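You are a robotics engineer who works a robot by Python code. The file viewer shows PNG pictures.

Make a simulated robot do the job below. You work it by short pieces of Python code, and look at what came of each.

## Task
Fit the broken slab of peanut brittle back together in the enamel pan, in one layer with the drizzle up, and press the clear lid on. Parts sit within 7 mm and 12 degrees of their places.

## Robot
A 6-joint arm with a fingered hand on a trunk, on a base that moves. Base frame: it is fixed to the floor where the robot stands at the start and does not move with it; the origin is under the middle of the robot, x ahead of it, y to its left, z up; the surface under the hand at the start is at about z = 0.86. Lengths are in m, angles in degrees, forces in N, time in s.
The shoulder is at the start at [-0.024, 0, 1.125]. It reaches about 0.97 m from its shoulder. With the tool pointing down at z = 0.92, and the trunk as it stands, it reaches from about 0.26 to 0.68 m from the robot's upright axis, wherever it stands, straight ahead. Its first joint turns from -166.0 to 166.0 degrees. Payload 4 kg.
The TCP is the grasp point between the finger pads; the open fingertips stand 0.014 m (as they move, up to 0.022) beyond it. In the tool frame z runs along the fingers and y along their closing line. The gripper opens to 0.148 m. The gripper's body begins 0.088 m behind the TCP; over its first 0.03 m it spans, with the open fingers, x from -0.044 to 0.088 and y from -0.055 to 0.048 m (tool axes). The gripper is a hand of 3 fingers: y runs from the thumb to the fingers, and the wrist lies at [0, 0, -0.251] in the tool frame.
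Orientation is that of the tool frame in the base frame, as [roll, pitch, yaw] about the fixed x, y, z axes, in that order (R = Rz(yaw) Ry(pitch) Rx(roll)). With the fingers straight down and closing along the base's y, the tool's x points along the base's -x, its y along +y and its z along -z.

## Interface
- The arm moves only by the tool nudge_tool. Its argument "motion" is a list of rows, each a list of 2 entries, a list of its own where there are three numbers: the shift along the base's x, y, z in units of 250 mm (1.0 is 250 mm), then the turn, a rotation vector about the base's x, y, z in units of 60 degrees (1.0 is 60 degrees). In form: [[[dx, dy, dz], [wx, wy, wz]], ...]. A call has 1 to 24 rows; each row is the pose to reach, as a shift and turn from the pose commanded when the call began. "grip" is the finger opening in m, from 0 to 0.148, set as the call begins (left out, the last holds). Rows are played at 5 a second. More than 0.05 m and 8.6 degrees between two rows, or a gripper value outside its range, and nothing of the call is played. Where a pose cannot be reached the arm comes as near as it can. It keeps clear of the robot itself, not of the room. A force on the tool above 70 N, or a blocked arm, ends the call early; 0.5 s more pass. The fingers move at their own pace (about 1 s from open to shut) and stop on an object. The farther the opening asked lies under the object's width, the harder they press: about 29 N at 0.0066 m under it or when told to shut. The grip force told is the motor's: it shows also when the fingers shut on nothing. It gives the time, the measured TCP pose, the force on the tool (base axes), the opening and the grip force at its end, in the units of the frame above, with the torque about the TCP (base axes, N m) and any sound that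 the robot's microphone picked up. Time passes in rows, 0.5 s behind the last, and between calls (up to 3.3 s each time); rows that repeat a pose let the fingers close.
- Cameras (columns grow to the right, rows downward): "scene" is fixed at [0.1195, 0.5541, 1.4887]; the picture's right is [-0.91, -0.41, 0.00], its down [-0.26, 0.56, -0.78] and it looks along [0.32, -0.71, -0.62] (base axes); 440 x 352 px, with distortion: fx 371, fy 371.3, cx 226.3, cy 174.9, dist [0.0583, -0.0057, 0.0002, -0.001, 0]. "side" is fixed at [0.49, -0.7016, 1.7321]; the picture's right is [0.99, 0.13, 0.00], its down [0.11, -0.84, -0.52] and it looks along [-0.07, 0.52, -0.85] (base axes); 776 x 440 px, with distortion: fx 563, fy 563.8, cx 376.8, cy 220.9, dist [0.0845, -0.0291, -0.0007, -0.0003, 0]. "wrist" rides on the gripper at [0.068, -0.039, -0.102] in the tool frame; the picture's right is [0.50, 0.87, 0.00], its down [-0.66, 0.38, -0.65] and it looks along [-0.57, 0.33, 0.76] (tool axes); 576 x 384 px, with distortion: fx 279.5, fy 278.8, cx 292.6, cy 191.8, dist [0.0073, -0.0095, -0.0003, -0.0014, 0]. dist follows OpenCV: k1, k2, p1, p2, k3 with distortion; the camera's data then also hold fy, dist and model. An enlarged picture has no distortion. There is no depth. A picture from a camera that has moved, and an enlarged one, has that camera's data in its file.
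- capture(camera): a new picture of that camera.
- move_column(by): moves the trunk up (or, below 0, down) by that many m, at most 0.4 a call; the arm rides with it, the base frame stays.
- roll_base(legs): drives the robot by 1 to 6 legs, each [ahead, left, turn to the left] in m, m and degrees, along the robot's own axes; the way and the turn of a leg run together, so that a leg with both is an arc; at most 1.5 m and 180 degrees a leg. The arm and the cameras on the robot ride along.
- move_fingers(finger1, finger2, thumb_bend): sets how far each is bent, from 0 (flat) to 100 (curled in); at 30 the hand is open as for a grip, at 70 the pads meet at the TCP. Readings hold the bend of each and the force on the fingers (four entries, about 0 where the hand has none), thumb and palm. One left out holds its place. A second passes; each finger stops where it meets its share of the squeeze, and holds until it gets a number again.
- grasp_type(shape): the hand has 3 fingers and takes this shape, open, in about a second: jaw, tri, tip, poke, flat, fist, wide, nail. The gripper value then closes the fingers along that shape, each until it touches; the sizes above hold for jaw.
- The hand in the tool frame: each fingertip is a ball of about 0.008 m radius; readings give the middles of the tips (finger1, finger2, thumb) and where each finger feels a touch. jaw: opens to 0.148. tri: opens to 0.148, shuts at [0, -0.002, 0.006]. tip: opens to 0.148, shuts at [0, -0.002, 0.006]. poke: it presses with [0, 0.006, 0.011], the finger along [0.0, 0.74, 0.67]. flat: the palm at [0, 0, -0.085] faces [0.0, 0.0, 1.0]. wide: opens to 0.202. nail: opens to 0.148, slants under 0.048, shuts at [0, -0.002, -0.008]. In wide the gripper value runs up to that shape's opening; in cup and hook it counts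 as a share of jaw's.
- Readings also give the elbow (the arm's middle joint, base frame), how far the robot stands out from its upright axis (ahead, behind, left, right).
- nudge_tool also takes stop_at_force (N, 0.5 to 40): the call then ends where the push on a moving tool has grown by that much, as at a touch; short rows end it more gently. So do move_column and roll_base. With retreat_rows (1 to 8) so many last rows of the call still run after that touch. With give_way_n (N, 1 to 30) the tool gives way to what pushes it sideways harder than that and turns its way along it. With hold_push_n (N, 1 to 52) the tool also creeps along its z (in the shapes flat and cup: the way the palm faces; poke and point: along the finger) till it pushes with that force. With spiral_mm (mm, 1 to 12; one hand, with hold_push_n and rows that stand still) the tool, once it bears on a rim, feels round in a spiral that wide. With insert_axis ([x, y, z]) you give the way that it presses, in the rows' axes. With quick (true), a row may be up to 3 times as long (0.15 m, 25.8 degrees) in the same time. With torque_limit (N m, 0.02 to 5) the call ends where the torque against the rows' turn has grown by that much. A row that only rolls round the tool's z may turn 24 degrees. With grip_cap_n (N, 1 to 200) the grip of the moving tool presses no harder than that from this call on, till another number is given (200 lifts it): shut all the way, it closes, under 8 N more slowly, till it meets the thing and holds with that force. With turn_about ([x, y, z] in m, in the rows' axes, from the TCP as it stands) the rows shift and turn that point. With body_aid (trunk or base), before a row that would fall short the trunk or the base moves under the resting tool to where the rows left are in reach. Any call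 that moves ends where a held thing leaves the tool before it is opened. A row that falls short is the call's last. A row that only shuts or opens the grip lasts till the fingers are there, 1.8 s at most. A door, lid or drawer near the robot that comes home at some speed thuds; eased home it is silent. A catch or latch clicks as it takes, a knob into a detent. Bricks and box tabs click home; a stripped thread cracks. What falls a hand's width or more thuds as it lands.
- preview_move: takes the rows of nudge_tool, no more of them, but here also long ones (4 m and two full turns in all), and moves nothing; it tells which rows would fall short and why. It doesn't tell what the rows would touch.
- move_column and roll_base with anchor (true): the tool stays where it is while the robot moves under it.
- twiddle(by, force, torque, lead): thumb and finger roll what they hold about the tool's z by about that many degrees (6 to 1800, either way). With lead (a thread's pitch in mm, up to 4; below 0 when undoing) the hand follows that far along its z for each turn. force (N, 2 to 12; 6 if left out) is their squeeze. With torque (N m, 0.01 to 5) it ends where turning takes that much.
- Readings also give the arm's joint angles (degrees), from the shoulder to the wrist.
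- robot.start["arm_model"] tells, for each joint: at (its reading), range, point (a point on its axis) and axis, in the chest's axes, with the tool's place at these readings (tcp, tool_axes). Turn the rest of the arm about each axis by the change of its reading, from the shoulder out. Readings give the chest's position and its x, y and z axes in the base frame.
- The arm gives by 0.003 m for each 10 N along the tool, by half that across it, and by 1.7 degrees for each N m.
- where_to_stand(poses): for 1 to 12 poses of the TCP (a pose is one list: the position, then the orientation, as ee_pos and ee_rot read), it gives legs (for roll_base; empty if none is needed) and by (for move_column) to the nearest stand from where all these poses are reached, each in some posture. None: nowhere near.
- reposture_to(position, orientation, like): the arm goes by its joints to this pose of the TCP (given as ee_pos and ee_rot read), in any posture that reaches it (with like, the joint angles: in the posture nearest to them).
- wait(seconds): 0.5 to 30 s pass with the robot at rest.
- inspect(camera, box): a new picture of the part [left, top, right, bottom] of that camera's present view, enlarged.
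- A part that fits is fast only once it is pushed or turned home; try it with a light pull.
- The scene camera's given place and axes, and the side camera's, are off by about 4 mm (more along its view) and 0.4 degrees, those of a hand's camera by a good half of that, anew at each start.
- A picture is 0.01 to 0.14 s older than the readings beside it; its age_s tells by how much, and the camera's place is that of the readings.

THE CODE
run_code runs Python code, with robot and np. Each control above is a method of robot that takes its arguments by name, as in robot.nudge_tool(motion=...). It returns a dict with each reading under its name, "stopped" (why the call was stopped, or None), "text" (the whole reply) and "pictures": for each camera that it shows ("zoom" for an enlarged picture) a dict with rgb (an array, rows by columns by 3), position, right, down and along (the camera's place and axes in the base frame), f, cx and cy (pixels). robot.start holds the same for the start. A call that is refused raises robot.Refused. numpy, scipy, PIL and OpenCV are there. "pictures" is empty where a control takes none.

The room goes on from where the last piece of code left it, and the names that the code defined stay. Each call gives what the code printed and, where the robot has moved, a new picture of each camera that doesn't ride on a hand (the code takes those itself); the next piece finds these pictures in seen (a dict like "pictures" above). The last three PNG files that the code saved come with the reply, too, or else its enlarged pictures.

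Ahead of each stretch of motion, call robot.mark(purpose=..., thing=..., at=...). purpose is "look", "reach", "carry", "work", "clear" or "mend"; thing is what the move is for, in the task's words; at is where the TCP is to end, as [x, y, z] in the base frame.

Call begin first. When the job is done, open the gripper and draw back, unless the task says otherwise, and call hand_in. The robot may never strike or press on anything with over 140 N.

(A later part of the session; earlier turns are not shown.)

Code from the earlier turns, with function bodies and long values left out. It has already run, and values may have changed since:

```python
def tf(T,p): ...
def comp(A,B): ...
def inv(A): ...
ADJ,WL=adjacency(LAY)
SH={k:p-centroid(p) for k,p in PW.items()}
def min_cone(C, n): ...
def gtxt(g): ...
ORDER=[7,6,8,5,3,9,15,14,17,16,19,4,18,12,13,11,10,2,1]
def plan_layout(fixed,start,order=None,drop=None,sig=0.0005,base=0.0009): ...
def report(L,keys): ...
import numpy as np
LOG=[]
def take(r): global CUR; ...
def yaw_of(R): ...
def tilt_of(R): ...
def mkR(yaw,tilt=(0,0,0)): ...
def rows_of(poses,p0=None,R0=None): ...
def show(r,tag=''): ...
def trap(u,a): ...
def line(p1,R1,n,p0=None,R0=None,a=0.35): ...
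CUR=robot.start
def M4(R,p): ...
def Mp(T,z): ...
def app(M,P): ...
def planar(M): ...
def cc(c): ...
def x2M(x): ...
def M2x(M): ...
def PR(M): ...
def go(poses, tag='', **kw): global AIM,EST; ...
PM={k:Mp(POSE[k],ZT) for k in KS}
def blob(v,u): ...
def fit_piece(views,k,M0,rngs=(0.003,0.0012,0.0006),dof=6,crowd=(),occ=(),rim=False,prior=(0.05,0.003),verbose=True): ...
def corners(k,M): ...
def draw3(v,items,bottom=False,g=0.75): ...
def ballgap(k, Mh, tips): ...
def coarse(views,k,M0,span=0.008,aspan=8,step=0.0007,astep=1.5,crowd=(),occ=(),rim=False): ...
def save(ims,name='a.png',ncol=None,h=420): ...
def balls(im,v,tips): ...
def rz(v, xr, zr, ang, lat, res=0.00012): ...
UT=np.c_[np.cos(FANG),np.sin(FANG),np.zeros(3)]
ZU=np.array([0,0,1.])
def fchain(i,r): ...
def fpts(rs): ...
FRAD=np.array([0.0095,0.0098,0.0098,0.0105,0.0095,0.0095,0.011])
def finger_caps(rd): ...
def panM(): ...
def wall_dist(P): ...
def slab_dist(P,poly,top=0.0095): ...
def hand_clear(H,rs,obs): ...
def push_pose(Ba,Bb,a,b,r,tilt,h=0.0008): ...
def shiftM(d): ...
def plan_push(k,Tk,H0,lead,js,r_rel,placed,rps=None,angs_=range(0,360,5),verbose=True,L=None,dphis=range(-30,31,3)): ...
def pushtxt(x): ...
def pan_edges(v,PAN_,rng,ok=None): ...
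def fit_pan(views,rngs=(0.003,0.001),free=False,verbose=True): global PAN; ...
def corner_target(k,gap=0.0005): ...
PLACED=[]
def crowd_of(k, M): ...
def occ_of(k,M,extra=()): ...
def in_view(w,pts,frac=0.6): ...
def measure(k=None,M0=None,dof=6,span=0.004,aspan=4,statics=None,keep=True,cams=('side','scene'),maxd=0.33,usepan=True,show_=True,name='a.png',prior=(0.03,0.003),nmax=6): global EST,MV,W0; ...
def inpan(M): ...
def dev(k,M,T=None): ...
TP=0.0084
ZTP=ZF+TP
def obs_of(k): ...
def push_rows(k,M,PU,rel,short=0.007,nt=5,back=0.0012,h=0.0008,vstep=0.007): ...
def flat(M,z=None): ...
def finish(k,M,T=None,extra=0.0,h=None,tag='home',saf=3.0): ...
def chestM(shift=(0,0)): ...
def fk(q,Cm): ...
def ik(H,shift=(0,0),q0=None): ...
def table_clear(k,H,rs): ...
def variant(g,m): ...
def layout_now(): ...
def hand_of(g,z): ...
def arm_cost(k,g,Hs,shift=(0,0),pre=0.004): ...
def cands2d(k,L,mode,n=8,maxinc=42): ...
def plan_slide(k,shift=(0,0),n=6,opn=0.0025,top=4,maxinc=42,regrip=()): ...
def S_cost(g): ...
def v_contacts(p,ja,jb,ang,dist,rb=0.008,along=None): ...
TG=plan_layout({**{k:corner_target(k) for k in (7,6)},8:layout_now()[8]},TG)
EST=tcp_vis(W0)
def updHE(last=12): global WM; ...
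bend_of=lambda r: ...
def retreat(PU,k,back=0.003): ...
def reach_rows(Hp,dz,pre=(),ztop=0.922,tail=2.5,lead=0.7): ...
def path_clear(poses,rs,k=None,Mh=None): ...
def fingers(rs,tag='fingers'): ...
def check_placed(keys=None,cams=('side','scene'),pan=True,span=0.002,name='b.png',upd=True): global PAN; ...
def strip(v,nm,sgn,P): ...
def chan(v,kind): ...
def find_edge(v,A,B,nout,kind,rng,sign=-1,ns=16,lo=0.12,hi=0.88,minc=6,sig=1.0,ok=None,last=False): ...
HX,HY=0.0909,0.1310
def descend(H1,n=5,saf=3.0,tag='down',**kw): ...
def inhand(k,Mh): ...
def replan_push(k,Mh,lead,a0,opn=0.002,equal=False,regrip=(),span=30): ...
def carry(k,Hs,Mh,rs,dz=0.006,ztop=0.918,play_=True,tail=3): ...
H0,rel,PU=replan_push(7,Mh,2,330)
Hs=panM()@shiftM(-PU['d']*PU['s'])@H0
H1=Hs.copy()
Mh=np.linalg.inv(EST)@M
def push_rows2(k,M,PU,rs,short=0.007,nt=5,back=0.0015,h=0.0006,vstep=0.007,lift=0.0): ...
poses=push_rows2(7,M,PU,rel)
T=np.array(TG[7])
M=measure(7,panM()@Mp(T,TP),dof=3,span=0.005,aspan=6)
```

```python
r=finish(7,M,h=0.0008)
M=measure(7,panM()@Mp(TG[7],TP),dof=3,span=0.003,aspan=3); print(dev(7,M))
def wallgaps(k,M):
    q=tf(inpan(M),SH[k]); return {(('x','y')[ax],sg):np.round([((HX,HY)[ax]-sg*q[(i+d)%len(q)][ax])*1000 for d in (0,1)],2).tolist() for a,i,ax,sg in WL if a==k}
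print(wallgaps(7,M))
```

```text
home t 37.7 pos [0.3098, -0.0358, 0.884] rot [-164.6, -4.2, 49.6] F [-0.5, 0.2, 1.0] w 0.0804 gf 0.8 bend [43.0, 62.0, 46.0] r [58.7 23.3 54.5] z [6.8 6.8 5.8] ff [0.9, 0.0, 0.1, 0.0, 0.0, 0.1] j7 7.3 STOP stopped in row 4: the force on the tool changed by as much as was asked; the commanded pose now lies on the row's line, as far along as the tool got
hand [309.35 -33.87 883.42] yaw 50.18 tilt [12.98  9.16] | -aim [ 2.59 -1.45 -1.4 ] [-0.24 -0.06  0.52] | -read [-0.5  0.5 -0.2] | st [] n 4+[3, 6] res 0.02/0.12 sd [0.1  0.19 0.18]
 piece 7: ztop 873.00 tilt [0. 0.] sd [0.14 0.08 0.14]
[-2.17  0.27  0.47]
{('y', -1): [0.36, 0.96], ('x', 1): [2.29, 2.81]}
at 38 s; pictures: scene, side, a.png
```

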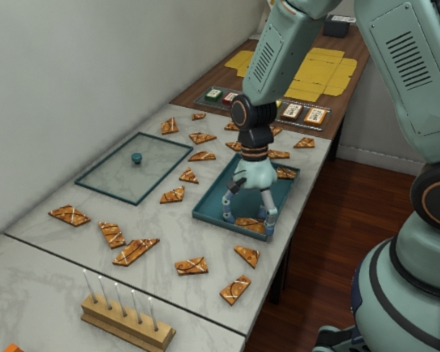

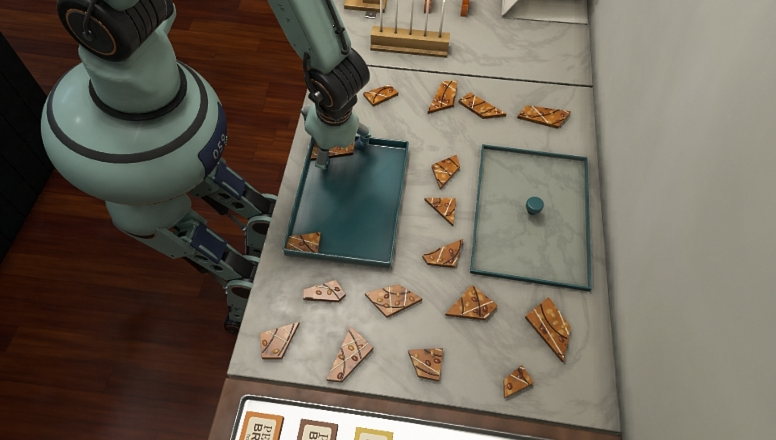

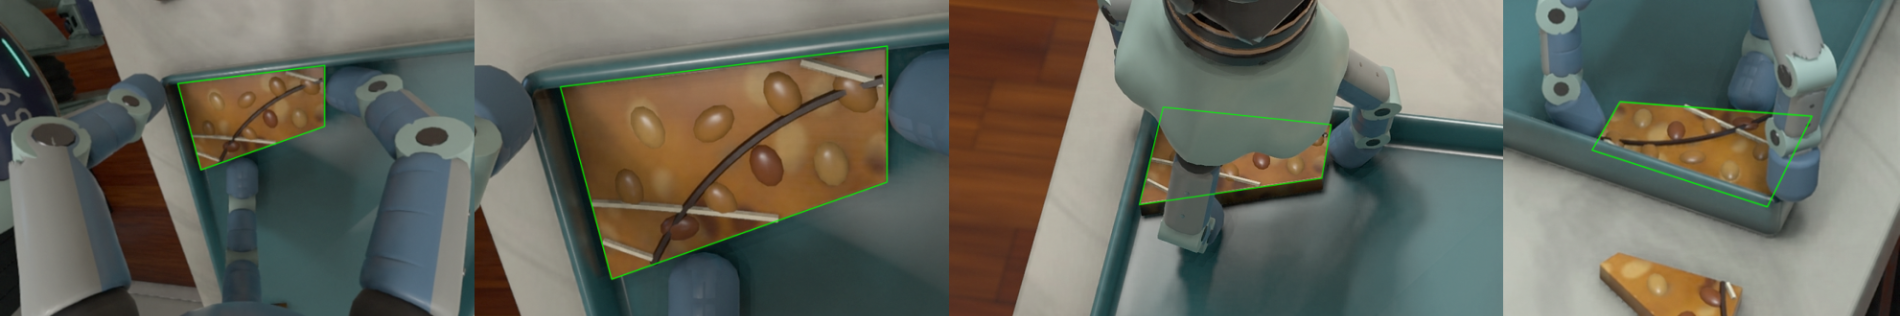

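```python
check_placed(keys=[],name=None)
T=np.array(TG[7]); T[2]+=0.0002
r=finish(7,M,T=T,h=0.0012,saf=4)
M=measure(7,panM()@Mp(TG[7],TP),dof=3,span=0.003,aspan=3); print(dev(7,M),wallgaps(7,M))
```

```text
pan: n 22 sides [0, 1, 2, 3] res 0.059 moved [ 0.02  0.   -0.01] []
home t 39.0 pos [0.3065, -0.0361, 0.8845] rot [-164.6, -4.0, 49.2] F [-0.7, -0.2, -1.3] w 0.0818 gf 0.0 bend [43.0, 62.0, 46.0] r [57.9 22.9 54.5] z [5.9 5.9 5.8] ff [0.0, 0.1, 0.0, 0.0, 0.1, 0.1] j7 7.3 
hand [306.51 -33.51 884.56] yaw 49.70 tilt [13.11  8.97] | -aim [-0.59  0.24 -0.06] [ 0.05 -0.07 -0.01] | -read [-1.2  0.7  0. ] | st [] n 4+[3, 6] res 0.03/0.18 sd [0.12 0.2  0.2 ]
 piece 7: ztop 873.00 tilt [0. 0.] sd [0.15 0.09 0.14]
[-0.38  0.28  0.77] {('y', -1): [0.13, 1.16], ('x', 1): [0.37, 1.2]}
at 39 s; pictures: scene, side, a.png
```

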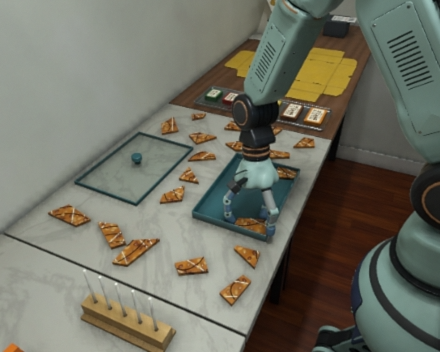

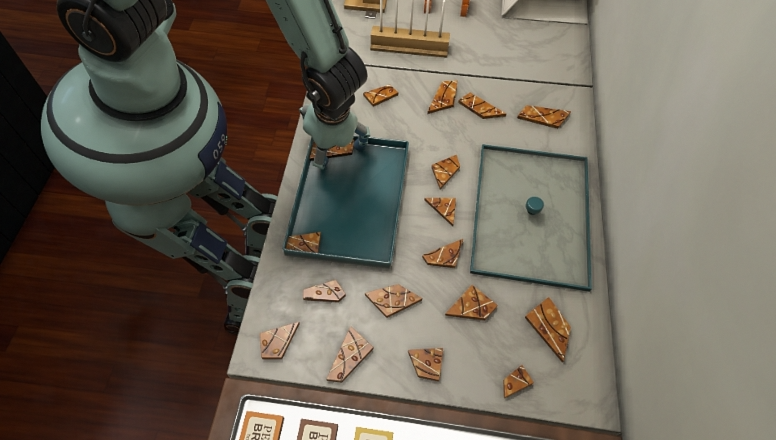

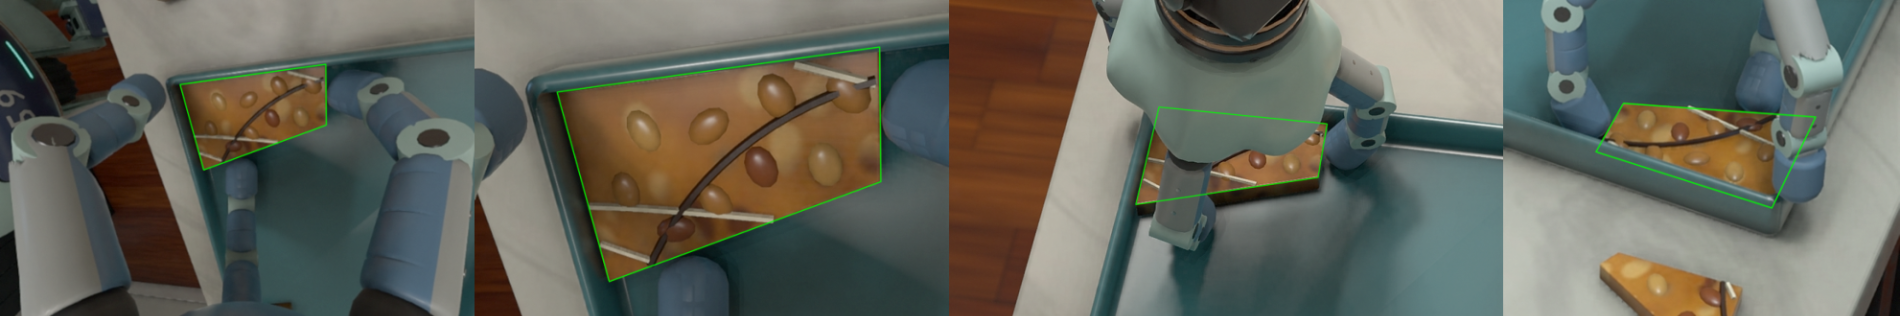

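```python
PM[7]=flat(M); PLACED.append(7); updHE(); PUlast=PU; RELlast=rel
push_pose.__defaults__=(0.0016,); push_rows2.__defaults__=(0.007,5,0.0015,0.0016,0.007,0.0)
def S_cost(g): return g['inc'].max()+0.3*g['inc'].mean()+60*max(0,0.18-g['bary'].min())+100*g['spread']+10*(g['spread']>0.0003)+2000*max(0,0.011-g['marg'].min())+1.0*max(0,min_cone(g['C'],g['n'])-4)
def relayout(extra={}):
    global TG
    L=layout_now(); fx={o:L[o] for o in PLACED}; fx.update(extra); TG=plan_layout(fx,L); report(TG,[k for k in ORDER if k not in PLACED][:3])
relayout({6:corner_target(6)})
out=plan_slide(6,regrip=(0.016,0.02))
```

```text
W [-0.04  1.21 -0.17] [0.85 0.59 0.24] [ 0.05 -0.03  0.06] [0.05 0.1  0.06]
6 dev [-0.2 -0.3] 0.0 {19: 0.7, 18: 1.7, 0: 0.5, 12: 1.9}
5 dev [ 0.2 -0.9] 0.6 {3: 1.3, 7: 0.4, 13: 1.3, 12: 1.7, 18: 2.0, 0: 0.3}
3 dev [ 0.5 -0.2] 0.0 {9: 1.6, 13: 1.4, 5: 1.3, 0: 0.3}
76 lead 2 yaw 170 r [24. 24. 24.] edges [0 3 2] inc [19. 12. 10.] marg [23. 20. 32.] wall -7 cone 2 bary [0.39 0.15 0.45] 
      cost 39 rp [16. 16. 16.] dphi 0 tilt 26 dir 240 s 34 cone 3 w 0.42 wall 3.9 obs 20.3 mid 9.8 mg 10 pc 17.5 
      {'turn': array([87., 27.]), 'j7': [143, 93, 42], 'j4': [141, 120, 118], 'j6': [15, 27, 40], 'tc': np.float64(0.7)}
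78 lead 0 yaw 290 r [24. 24. 24.] edges [2 0 3] inc [10. 19. 12.] marg [32. 23. 20.] wall -7 cone 2 bary [0.45 0.39 0.15] 
      cost 43 rp [16. 16. 16.] dphi 0 tilt 26 dir 240 s 44 cone 3 w 0.42 wall 3.9 obs 26.4 mid 11.1 mg 10 pc 12.5 
      {'turn': array([33., 27.]), 'j7': [23, -28, -78], 'j4': [141, 121, 118], 'j6': [15, 27, 40], 'tc': np.float64(0.7)}
80 lead 2 yaw 166 r [24. 24. 24.] edges [0 3 2] inc [15. 16. 14.] marg [21. 21. 34.] wall -7 cone 8 bary [0.4  0.14 0.46] 
      cost 38 rp [16. 16. 16.] dphi 6 tilt 26 dir 245 s 32 cone 1 w 0.49 wall 4.0 obs 21.6 mid 7.8 mg 10 pc 14.0 
      {'turn': array([91., 27.]), 'j7': [148, 97, 41], 'j4': [141, 120, 117], 'j6': [15, 27, 41], 'tc': np.float64(0.1)}
81 lead 0 yaw 286 r [24. 24. 24.] edges [2 0 3] inc [14. 15. 16.] marg [34. 21. 21.] wall -7 cone 8 bary [0.46 0.4  0.14] 
      cost 42 rp [16. 16. 16.] dphi 6 tilt 26 dir 245 s 42 cone 1 w 0.49 wall 4.0 obs 27.5 mid 8.8 mg 10 pc 16.7 
      {'turn': array([29., 27.]), 'j7': [28, -24, -79], 'j4': [141, 120, 117], 'j6': [15, 27, 41], 'tc': np.float64(0.1)}
at 39 s; pictures: none, as the robot has not moved
```

```python
for c,g,pu,info in out[4:14]: print(f'{c:.0f} lead {g["lead"]}',gtxt(g),'\n     ',pushtxt(pu),'\n     ',{a:(b if a!='tc' else round(b*1000,1)) for a,b in info.items() if a!='Hp'})
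```

```text
88 lead 2 yaw 170 r [23. 24. 25.] edges [0 3 2] inc [19. 12. 10.] marg [23. 18. 34.] wall -7 cone 2 bary [0.37 0.17 0.46] 
      cost 39 rp [16. 16. 16.] dphi 0 tilt 26 dir 250 s 30 cone 5 w 0.40 wall 3.9 obs 21.0 mid 7.5 mg 10 pc 10.8 
      {'turn': array([87., 27.]), 'j7': [143, 93, 41], 'j4': [141, 119, 117], 'j6': [15, 28, 40], 'tc': np.float64(0.2)}
89 lead 0 yaw 290 r [25. 23. 24.] edges [2 0 3] inc [10. 19. 12.] marg [34. 23. 18.] wall -7 cone 2 bary [0.46 0.37 0.17] 
      cost 42 rp [16. 16. 16.] dphi 0 tilt 26 dir 240 s 42 cone 4 w 0.40 wall 3.9 obs 27.0 mid 10.1 mg 10 pc 13.5 
      {'turn': array([33., 27.]), 'j7': [23, -28, -79], 'j4': [141, 121, 117], 'j6': [15, 27, 40], 'tc': np.float64(0.2)}
90 lead 2 yaw 166 r [23. 26. 24.] edges [0 3 2] inc [15. 16. 14.] marg [22. 21. 32.] wall -7 cone 8 bary [0.37 0.18 0.44] 
      cost 40 rp [16. 16. 16.] dphi 6 tilt 26 dir 245 s 32 cone 3 w 0.47 wall 3.7 obs 22.5 mid 7.0 mg 9 pc 14.0 
      {'turn': array([91., 27.]), 'j7': [147, 97, 41], 'j4': [140, 119, 116], 'j6': [15, 27, 41], 'tc': np.float64(-0.1)}
92 lead 0 yaw 286 r [24. 23. 26.] edges [2 0 3] inc [14. 15. 16.] marg [32. 22. 21.] wall -7 cone 8 bary [0.44 0.37 0.18] 
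      cost 43 rp [16. 16. 16.] dphi 6 tilt 26 dir 255 s 38 cone 4 w 0.34 wall 3.7 obs 28.3 mid 6.1 mg 9 pc 10.3 
      {'turn': array([29., 27.]), 'j7': [27, -24, -79], 'j4': [140, 119, 116], 'j6': [15, 28, 41], 'tc': np.float64(-0.1)}
102 lead 2 yaw 180 r [22. 24. 26.] edges [0 3 2] inc [29.  2.  0.] marg [25. 12. 31.] wall -7 cone 14 bary [0.35 0.18 0.47] 
      cost 42 rp [16. 16. 16.] dphi -12 tilt 26 dir 240 s 34 cone 3 w 0.43 wall 3.9 obs 20.0 mid 10.1 mg 10 pc 17.5 
      {'turn': array([77., 27.]), 'j7': [132, 83, 42], 'j4': [141, 120, 118], 'j6': [15, 27, 40], 'tc': np.float64(1.9)}
104 lead 0 yaw 300 r [26. 22. 24.] edges [2 0 3] inc [ 0. 29.  2.] marg [31. 25. 12.] wall -7 cone 14 bary [0.47 0.35 0.18] 
      cost 45 rp [16. 16. 16.] dphi -12 tilt 26 dir 240 s 42 cone 3 w 0.43 wall 3.9 obs 26.1 mid 11.1 mg 10 pc 13.5 
      {'turn': array([43., 27.]), 'j7': [12, -38, -78], 'j4': [140, 120, 118], 'j6': [15, 27, 40], 'tc': np.float64(1.9)}
106 lead 2 yaw 158 r [25. 25. 25.] edges [0 3 2] inc [ 7. 24. 22.] marg [17. 17. 32.] wall -7 cone 18 bary [0.4  0.12 0.48] 
      cost 41 rp [16. 16. 16.] dphi 12 tilt 26 dir 240 s 32 cone 3 w 0.42 wall 3.9 obs 20.3 mid 9.6 mg 10 pc 16.5 
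      {'turn': array([99., 27.]), 'j7': [156, 106, 42], 'j4': [141, 121, 118], 'j6': [15, 27, 40], 'tc': np.float64(-0.6)}
107 lead 0 yaw 278 r [25. 25. 25.] edges [2 0 3] inc [22.  7. 24.] marg [32. 17. 17.] wall -7 cone 18 bary [0.48 0.4  0.12] 
      cost 45 rp [16. 16. 16.] dphi 12 tilt 26 dir 240 s 42 cone 3 w 0.42 wall 3.9 obs 26.4 mid 10.8 mg 10 pc 13.5 
      {'turn': array([21., 27.]), 'j7': [36, -16, -78], 'j4': [141, 121, 118], 'j6': [15, 26, 40], 'tc': np.float64(-0.6)}
115 lead 2 yaw 158 r [24. 28. 24.] edges [0 3 2] inc [ 7. 24. 22.] marg [20. 16. 29.] wall -7 cone 20 bary [0.39 0.18 0.43] 
      cost 41 rp [16. 16. 16.] dphi 12 tilt 26 dir 250 s 30 cone 4 w 0.41 wall 4.0 obs 21.7 mid 6.9 mg 9 pc 10.8 
      {'turn': array([99., 27.]), 'j7': [156, 106, 41], 'j4': [140, 119, 117], 'j6': [15, 28, 41], 'tc': np.float64(-0.7)}
115 lead 0 yaw 278 r [24. 24. 28.] edges [2 0 3] inc [22.  7. 24.] marg [29. 20. 16.] wall -7 cone 20 bary [0.43 0.39 0.18] 
      cost 44 rp [16. 16. 16.] dphi 12 tilt 26 dir 250 s 38 cone 4 w 0.41 wall 4.0 obs 27.6 mid 7.6 mg 9 pc 13.5 
      {'turn': array([21., 27.]), 'j7': [35, -15, -79], 'j4': [140, 119, 117], 'j6': [15, 28, 41], 'tc': np.float64(-0.7)}
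at 39 s; pictures: none, as the robot has not moved
```

```python
k=6; c_,G,PU,info=out[1]; Hp=info['Hp']
def width_of(r): return float(2*(r-0.008))
def leave(PU,name):
    p0,R0=PR(EST); d=panM()[:3,:3]@np.r_[PU['d'],0]; R1=mkR(yaw_of(R0),tilt_of(R0)*0.7)
    poses=[(p0-d*0.002+[0,0,0.002],R0),(p0-d*0.004+[0,0,0.011],R0),(p0-d*0.005+[0,0,0.024],mkR(yaw_of(R0),tilt_of(R0)*0.85)),(p0-d*0.005+[0,0,0.032],R1)]
    robot.mark(purpose='clear',thing=name,at=[float(x) for x in poses[-1][0]]); return poses
poses=leave(PUlast,'piece of brittle (7)'); print(path_clear(poses,RELlast))
r=go(poses,'leave')
poses=reach_rows(Hp,0.014,ztop=0.915,lead=0.3); print(len(poses),path_clear(poses,G['r']+0.0035),path_clear(poses,RELlast))
robot.mark(purpose='reach',thing='corner piece of brittle (6)',at=[float(x) for x in Hp[:3,3]])
r=go(poses,'over',grip=width_of(G['r'][0]+0.0035))
measure(); check_placed()
```

```text
[ 4  6 10 18]
leave t 40.2 pos [0.3109, -0.038, 0.9171] rot [-169.0, -3.1, 49.1] F [0.3, 0.2, -0.7] w 0.0818 gf 0.1 bend [43.0, 62.0, 46.0] r [57.9 22.9 54.5] z [5.9 5.9 5.8] ff [0.0, 0.0, 0.0, 0.0, 0.0, 0.0] j7 13.8 
9 [28 21 20 19 18 23 27 16 11] [21 18 21 18 19 26 31 20 13]
over t 42.4 pos [0.2867, 0.0587, 0.8894] rot [-179.9, 0.1, 82.8] F [-0.5, 0.6, -0.1] w 0.0393 gf 0.1 bend [59.0, 60.0, 60.0] r [28.4 27.9 27.2] z [5.7 5.8 5.8] ff [0.0, 0.0, 0.0, 0.0, 0.0, 0.1] j7 23.0 
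hand [286.64  60.17 888.28] yaw 82.72 tilt [-0.35  0.14] | -aim [ 0.84  0.96 -1.05] [-0.35  0.14 -0.21] | -read [-0.  -0.1 -0.5] | st [6, 7] n 10+[0, 0] res 0.03/0.17 sd [0.36 0.36 0.59]
pan: n 25 sides [0, 1, 2, 3] res 0.046 moved [ 0.01 -0.02 -0.  ] []
8 dev [0.07 0.   0.06] change [0.06 0.02 0.06] n 6 [0, 1, 2, 3] res 0.06/0.36 
7 dev [ 0.12 -0.16  0.1 ] change [ 0.1  -0.14  0.1 ] n 5 [0, 1, 2, 3] res 0.05/0.12
at 42 s; pictures: scene, side, a.png, b.png
```

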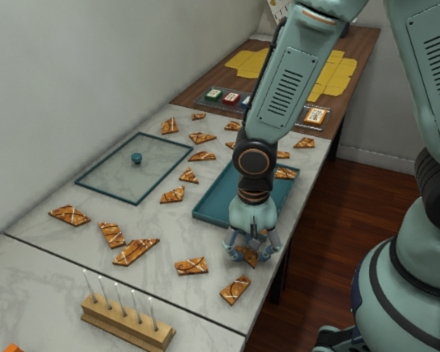

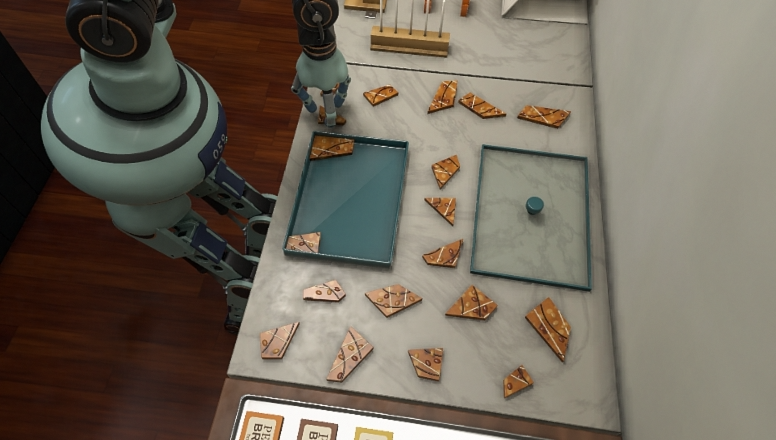

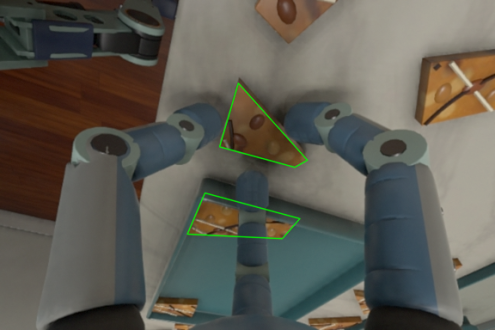

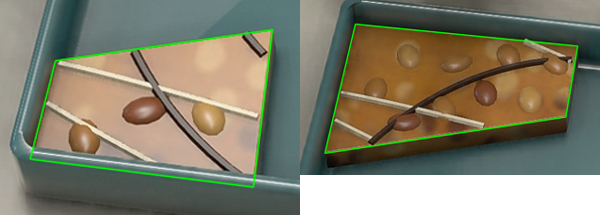

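```python
def blend(g=0.7):
    # part of a miss is friction that turns with the next move
    global EST
    x=M2x(np.linalg.inv(AIM)@EST); EST=AIM@x2M(x*g)
def grasp(k,G,Hp,z=0.8741,cap=3.5,span=0.006):
    global Mh,M
    H1=Hp.copy(); H1[2,3]=z; blend()
    r=descend(H1,n=5,saf=5.0)
    if G['spread']<0.0003:
        r=go([PR(EST)]*3,'close',grip=max(0,width_of(G['r'][0]-0.008)),grip_cap_n=cap)
    else: r=fingers(G['r']-0.0035,'close')
    M=measure(k,PM[k],span=span,aspan=7); Mh=np.linalg.inv(EST)@M; inhand(k,Mh); print('shift',np.round((M-PM[k])[:3,3]*1000,2),np.round(np.degrees(planar(M)[0]-planar(PM[k])[0]),1))
grasp(6,G,Hp)
```

```text
down t 43.7 pos [0.2851, 0.0563, 0.8744] rot [-179.9, 0.1, 82.8] F [-0.1, 0.6, 1.2] w 0.0393 gf 0.1 bend [60.0, 60.0, 60.0] r [27.5 27.9 27.2] z [6.2 5.8 5.8] ff [0.8, 0.1, 0.0, 0.0, 0.0, 0.0] j7 23.0 
close t 44.6 pos [0.2852, 0.0563, 0.8741] rot [-179.9, 0.1, 82.8] F [0.2, -0.4, -0.1] w 0.0327 gf 3.6 bend [62.0, 63.0, 62.0] r [23.  22.7 21.9] z [5.  5.4 5.1] ff [2.0, 1.8, 0.0, 0.1, 2.0, 0.0] j7 23.1 
hand [285.71  57.21 874.04] yaw 82.75 tilt [-0.2   0.09] | -aim [-0.09 -2.   -0.06] [-0.2   0.09 -0.18] | -read [ 0.2 -0.4 -0.1] | st [7] n 3+[4, 10] res 0.02/0.11 sd [0.34 0.36 0.4 ]
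 piece 6: ztop 869.05 tilt [ 0.13 -0.34] sd [0.48 0.22 0.17 0.08 0.09 0.12]
in hand [2.3  6.26 4.98] [-179.66    0.42   83.81] tips (array([5.77, 7.75, 6.55]), array([-0.17, -0.3 ,  0.09]))
shift [ 0.45 -1.03 -0.08] -1.1
at 45 s; pictures: scene, side, a.png
```

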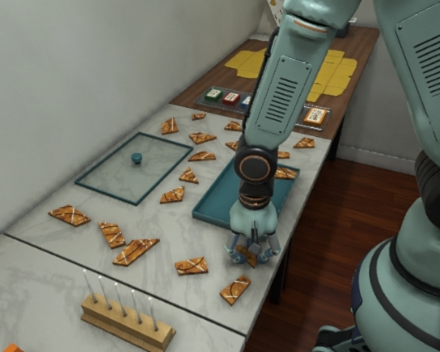

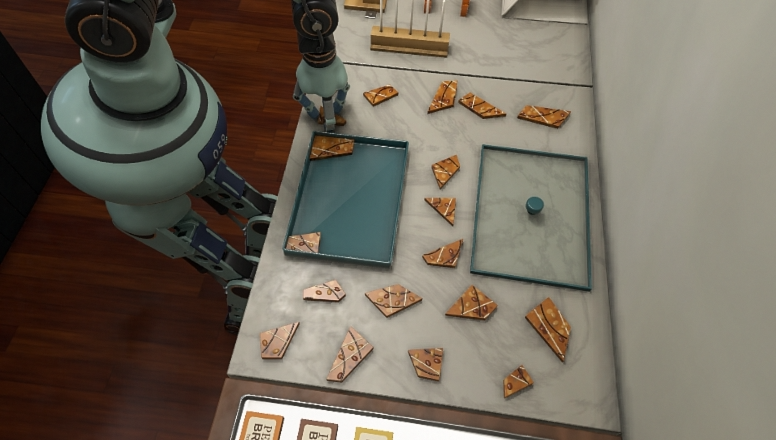

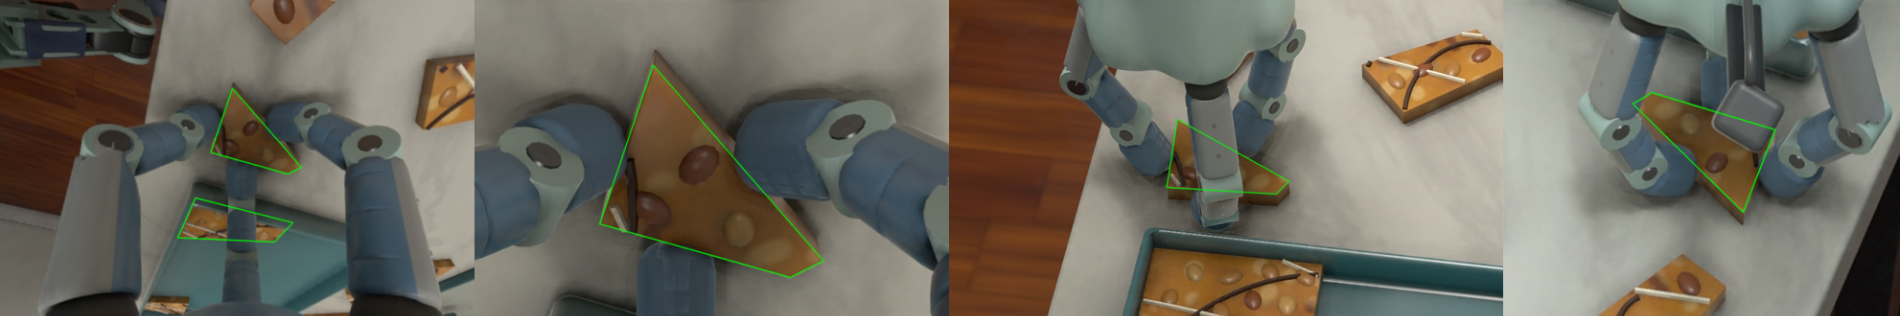

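```python
CL=[]
def go(poses,tag='',**kw):
    global EST,AIM
    p0,R0=PR(EST); r=take(robot.nudge_tool(motion=rows_of(poses,p0,R0),**kw)); show(r,tag)
    CL.append(dict(tag=tag,est0=EST.copy(),poses=[M4(R,p) for p,R in poses],stopped=r['stopped'],n=len(LOG),kw=kw))
    AIM=M4(poses[-1][1],poses[-1][0]); EST=AIM.copy(); return r
H0,rel,PU=replan_push(6,Mh,0,240,equal=True,regrip=(0.016,0.018))
Hs=panM()@shiftM(-PU['d']*PU['s'])@H0; blend(0.5)
r=carry(6,Hs,Mh,rel)
M=measure(6,lambda E:E@Mh); Mh=np.linalg.inv(EST)@M; inhand(6,Mh); print(dev(6,M))
```

```text
touch radii [25.3 23.2 23.5] [2 0 3] marg [32. 23. 18.] release [26.5 26.5 26.5]
cost 41 rp [16. 16. 16.] dphi 3 tilt 26 dir 250 s 40 cone 1 w 0.44 wall 3.4 obs 28.8 mid 6.8 mg 9 pc 14.2
12 clear [ 1  7 15 18 21 21 21 23 26 18 12  8]
carry t 47.4 pos [0.4018, -0.0553, 0.8861] rot [-179.5, -0.1, 110.2] F [0.4, -0.4, 0.1] w 0.032 gf 3.1 bend [62.0, 62.0, 62.0] r [23.2 23.2 21.9] z [5.1 5.2 5.1] ff [2.5, 2.0, 0.0, 0.0, 1.7, 0.0] j7 -29.2 
hand [402.54 -53.58 886.47] yaw 110.25 tilt [0.05 0.46] | -aim [ 0.74 -1.27  2.43] [ 0.05  0.46 -0.13] | -read [ 0.5 -0.6  1.1] | st [9, 10, 11] n 12+[4, 9] res 0.03/0.16 sd [0.36 0.13 0.32]
 piece 6: ztop 880.75 tilt [-0.08 -0.43] sd [0.39 0.32 0.19 0.13 0.09 0.11]
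in hand [2.21 6.74 5.68] [179.47   0.73  83.02] tips (array([5.63, 7.71, 6.96]), array([0.63, 0.23, 0.95]))
[12.46 38.73  0.65]
at 47 s; pictures: scene, side, a.png
```

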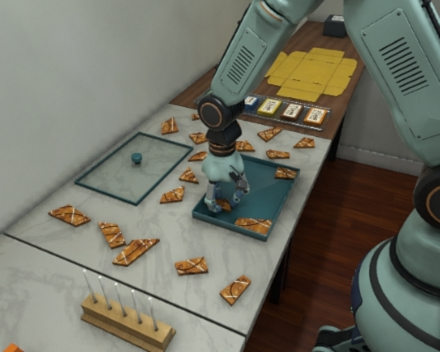

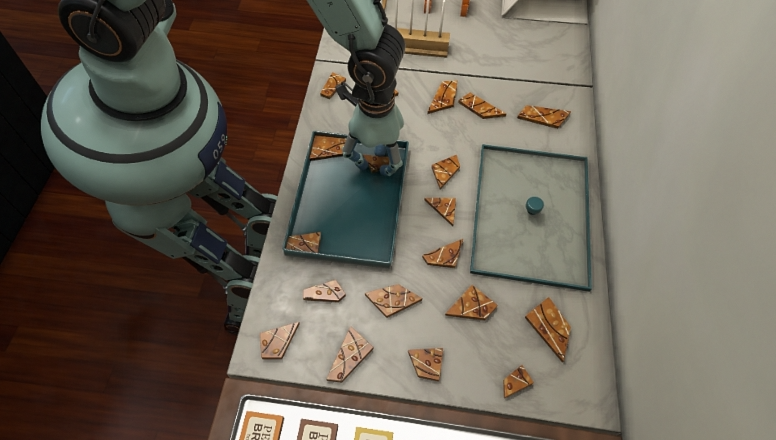

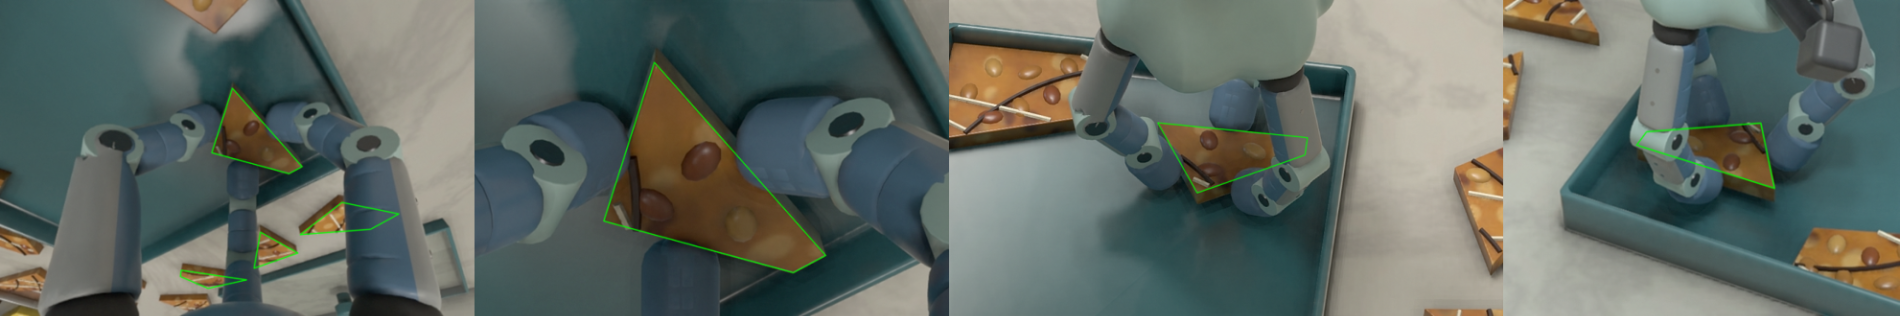

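```python
def setdown(k,Hs):
    global M,Mh
    p0,R0=PR(EST); H1=Hs.copy(); H1[2,3]=p0[2]-(M[2,3]-ZTP)-0.0003; blend(0.5)
    descend(H1,n=4,saf=2.5,tag='set')
    M=measure(k,lambda E:flat(E@Mh),dof=4,span=0.003,aspan=3); Mh=np.linalg.inv(EST)@M; inhand(k,Mh); print(dev(k,M)); M=flat(M)
def regrip_rows(k,M,PU,rel,short=0.007,nt=6,back=0.0018,h=0.0016,vstep=0.008):
    iP=np.linalg.inv(panM()); H=iP@EST; T=inpan(M); a,b=PU['a'],PU['b']; rel=np.broadcast_to(rel,3); rp=np.broadcast_to(PU['rp'],3)
    X=comp(T,inv(TG[k])); d=np.array(TG[k][1:])-T[1:]; dist=np.linalg.norm(d); d/=dist; PU['d']=d
    A1,B1=tf(X,PU['Ba'])-d*back,tf(X,PU['Bb'])-d*back; H1=push_pose(A1,B1,a,b,rp,PU['tilt'],h)
    B=app(H,UT*rel[:,None]+ZU*0.006)[:,:2]; E=app(H1,UT*rel[:,None]+ZU*0.006); hE=(E[a,2]+E[b,2])/2-0.008; out=[]
    if hE<h: H1[2,3]+=h-hE; hE=h
    for q in trap(np.arange(1,nt+1)/nt,0.25):
        u=np.clip((q-0.45)/0.55,0,1); out.append(push_pose(B[a]+(E[a,:2]-B[a])*u,B[b]+(E[b,:2]-B[b])*u,a,b,rel,PU['tilt']*min(1,q*1.25),h))
    out2=[H1,push_pose(A1,B1,a,b,rp,PU['tilt'],h)]
    A2,B2=PU['Ba']-d*short,PU['Bb']-d*short; n=max(3,int(np.ceil((dist-short)/vstep))+1)
    for u in trap(np.arange(1,n+1)/n,0.35): out2.append(push_pose(A1+(A2-A1)*u,B1+(B2-B1)*u,a,b,rp,PU['tilt'],h))
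    obs=obs_of(k); p=tf(T,SH[k])
    for o,rs in ((out,rel),(out2,rp)):
        cl=np.array([[hand_clear(x,rs,obs)[0].min(),min(0.099,hand_clear(x,rs,obs)[1].min())] for x in o])
        print('clear wall/laid',np.round(cl.min(0)*1000,1),'to piece',[np.round((slab_dist(app(x,fpts(rs)),p,0.0084)-FRAD).min(1)*1000,1).tolist() for x in (o if o is out else o[:2])])
    return [PR(panM()@x) for x in out],[PR(panM()@x) for x in out2]
setdown(6,Hs)
A,B=regrip_rows(6,M,PU,rel)
for p,R in A+B[:3]: print(np.round(p*1000,1),round(yaw_of(R),1),np.round(tilt_of(R),1))
```

```text
set t 48.5 pos [0.4021, -0.0543, 0.8781] rot [179.8, -0.2, 110.2] F [-0.2, -0.4, 0.6] w 0.032 gf 3.6 bend [62.0, 62.0, 62.0] r [23.2 23.3 21.9] z [5.1 5.5 5.1] ff [2.4, 1.9, 0.0, 0.1, 1.9, 0.0] j7 -29.8 
hand [402.   -52.43 878.79] yaw 110.27 tilt [ 0.28 -0.09] | -aim [ 0.2  -0.12  0.38] [ 0.28 -0.09 -0.11] | -read [-0.1 -0.1  0.7] | st [9, 10, 11] n 12+[4, 9] res 0.03/0.18 sd [0.31 0.13 0.3 ]
 piece 6: ztop 873.14 tilt [0. 0.] sd [0.15 0.11 0.09 0.1 ]
in hand [2.04 6.84 5.68] [179.79  -0.2   83.79] tips (array([5.74, 7.83, 7.07]), array([0.67, 0.1 , 0.48]))
[12.81 37.67 -0.09]
clear wall/laid [ 7.3 31.8] to piece [[1.9, 3.0, 3.7], [3.9, 3.1, 3.8], [6.5, 3.8, 4.6], [9.4, 6.9, 7.8], [10.9, 9.7, 10.8], [10.9, 10.8, 11.8]]
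clear wall/laid [ 5.6 30.2] to piece [[6.3, 2.3, 2.5], [4.0, 1.6, 1.9]]
[402.  -52.7 880.8] 110.3 [ 2.4 -0.4  0. ]
[401.8 -53.5 882.2] 110.3 [ 8.9 -1.5  0. ]
[401.4 -55.6 883.7] 110.5 [16.  -2.7 -0. ]
[400.3 -61.2 885. ] 111.8 [23.2 -3.4 -0. ]
[399.4 -65.7 885.4] 112.9 [25.8 -3.2  0. ]
[399.1 -67.2 885.4] 113.3 [25.8 -3.  -0. ]
[399.1 -67.2 885.4] 113.3 [25.8 -3.  -0. ]
[399.1 -67.2 883.1] 113.3 [25.8 -3.  -0. ]
[399.8 -65.2 883.1] 113.3 [25.8 -3.   0. ]
at 49 s; pictures: scene, side, a.png
```

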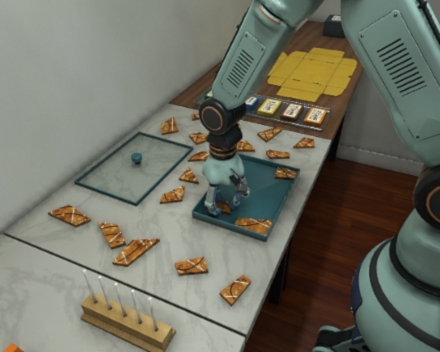

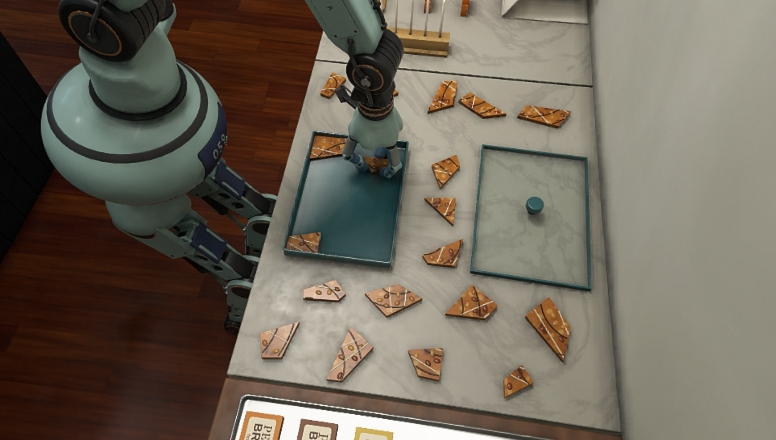

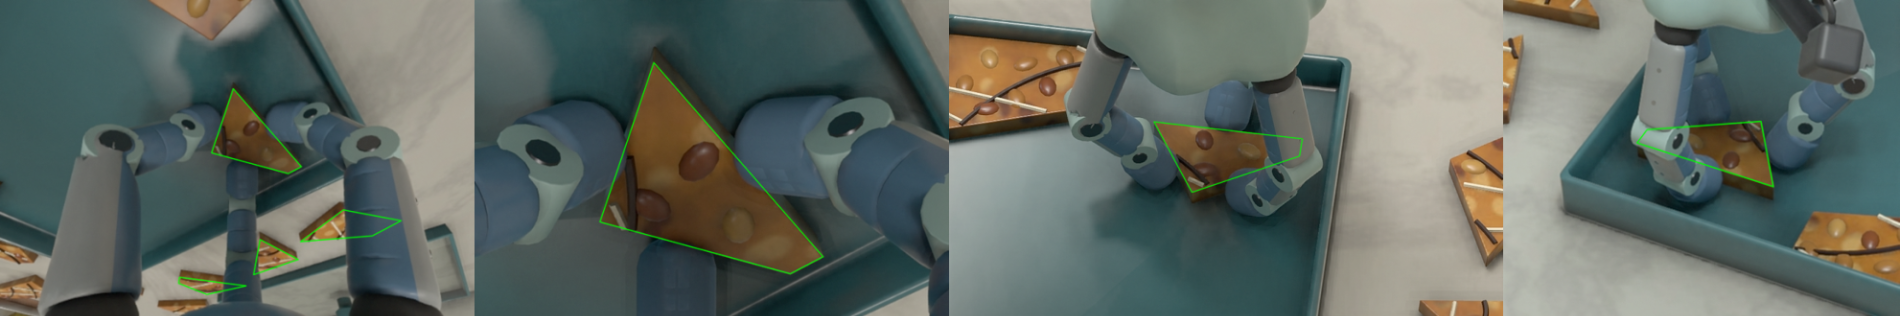

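```python
robot.mark(purpose='work',thing='slide piece 6 into its corner of the pan',at=[float(x) for x in (panM()@PU['H'])[:3,3]])
r=go([PR(EST)]+A,'tip',grip=width_of(rel[0]))
r=go(B,'push',grip=width_of(PU['rp'][0]),stop_at_force=6)
def after_push(k,PU,short=0.007):
    global M
    T=np.array(TG[k]); T[1:]-=PU['d']*short
    M=measure(k,panM()@Mp(T,TP),dof=3,span=0.005,aspan=7); print(dev(k,M),ballgap(k,np.linalg.inv(EST)@M,np.array(CUR['fingertips'])))
after_push(6,PU)
```

```text
tip t 50.7 pos [0.3986, -0.0682, 0.885] rot [166.5, -22.3, 115.9] F [-0.3, 0.1, 0.3] w 0.0374 gf 0.0 bend [60.0, 60.0, 59.0] r [26.3 25.  26. ] z [5.9 5.8 6.6] ff [0.0, 0.0, 0.1, 0.0, 0.4, 0.0] j7 -82.2 
push t 53.6 pos [0.4113, -0.0371, 0.882] rot [166.7, -22.1, 116.4] F [-0.8, -0.4, 2.9] w 0.0165 gf 0.0 bend [66.0, 66.0, 65.0] r [16.1 15.3 16.3] z [6.2 6.2 5.2] ff [0.0, 0.2, 0.0, 0.0, 3.0, 0.1] j7 -79.5 
hand [410.53 -35.88 882.31] yaw 113.77 tilt [25.63 -2.65] | -aim [-0.01 -1.34 -0.79] [-0.22  0.16  0.42] | -read [-0.4 -0.9 -0.1] | st [9, 10, 4] n 13+[5, 3] res 0.04/0.22 sd [0.18 0.12 0.22]
 piece 6: ztop 873.00 tilt [0. 0.] sd [0.21 0.1  0.13]
[2.32 7.07 0.05] (array([-13.83,   7.7 ,   8.93]), array([10.74,  0.76,  1.38]))
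at 54 s; pictures: scene, side, a.png
```

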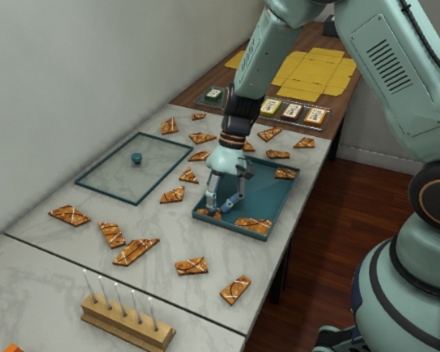

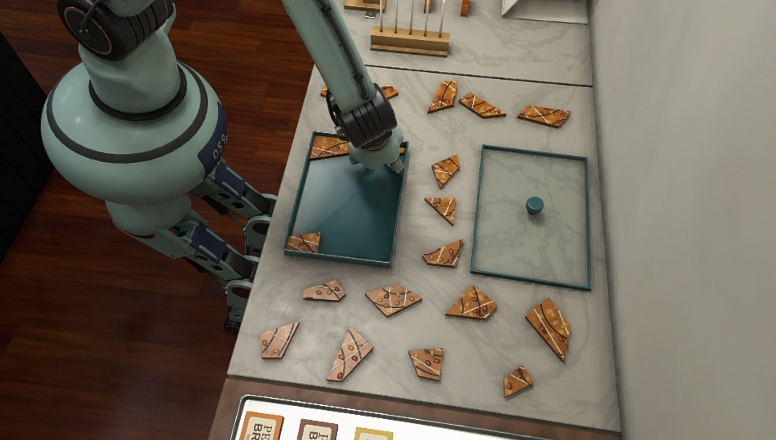

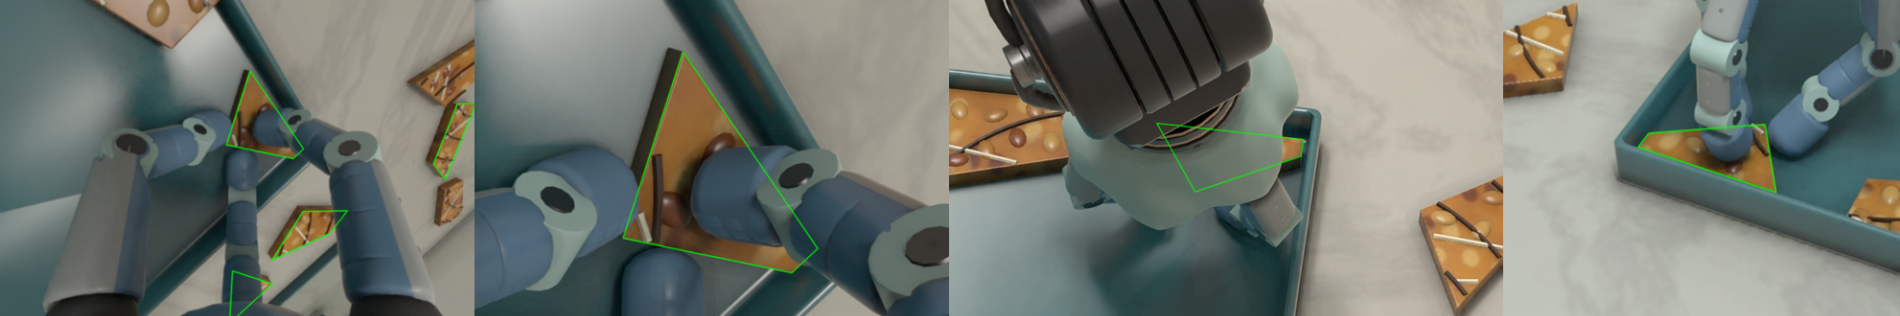

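```python
def finish(k,M,T=None,h=0.0,tag='home',saf=4.0,n=4):
    T=TG[k] if T is None else T
    X=panM()@Mp(T,TP)@np.linalg.inv(flat(M)); H1=X@EST; p1,R1=PR(H1); p0,R0=PR(EST); ps=line(p1,R1,n,p0,R0,a=0.3)
    ps=[(p+[0,0,h*min(1,(i+1)/1.5)],R) for i,(p,R) in enumerate(ps)]
    return go(ps,tag,stop_at_force=saf)
r=finish(6,M,h=0.0024)
M=measure(6,panM()@Mp(TG[6],TP),dof=3,span=0.003,aspan=3); print(dev(6,M),wallgaps(6,M))
```

```text
home t 54.9 pos [0.4113, -0.0275, 0.8852] rot [166.6, -22.2, 116.3] F [0.3, -0.9, 0.5] w 0.0159 gf 0.1 bend [66.0, 65.0, 66.0] r [16.1 16.3 15.3] z [6.2 5.3 5.9] ff [0.0, 0.0, 0.0, 0.0, 0.2, 0.0] j7 -78.8 
hand [412.3  -27.4  884.44] yaw 113.71 tilt [25.66 -2.68] | -aim [-0.61  1.42 -0.27] [ 0.03  0.   -0.01] | -read [ 0.  -0.6 -0.3] | st [9, 10, 4] n 13+[5, 3] res 0.04/0.18 sd [0.19 0.11 0.19]
 piece 6: ztop 873.00 tilt [0. 0.] sd [0.21 0.15 0.12]
[ 0.6  -0.32 -0.18] {('x', -1): [1.18, 1.06], ('y', -1): [0.33, 0.07]}
at 55 s; pictures: scene, side, a.png
```

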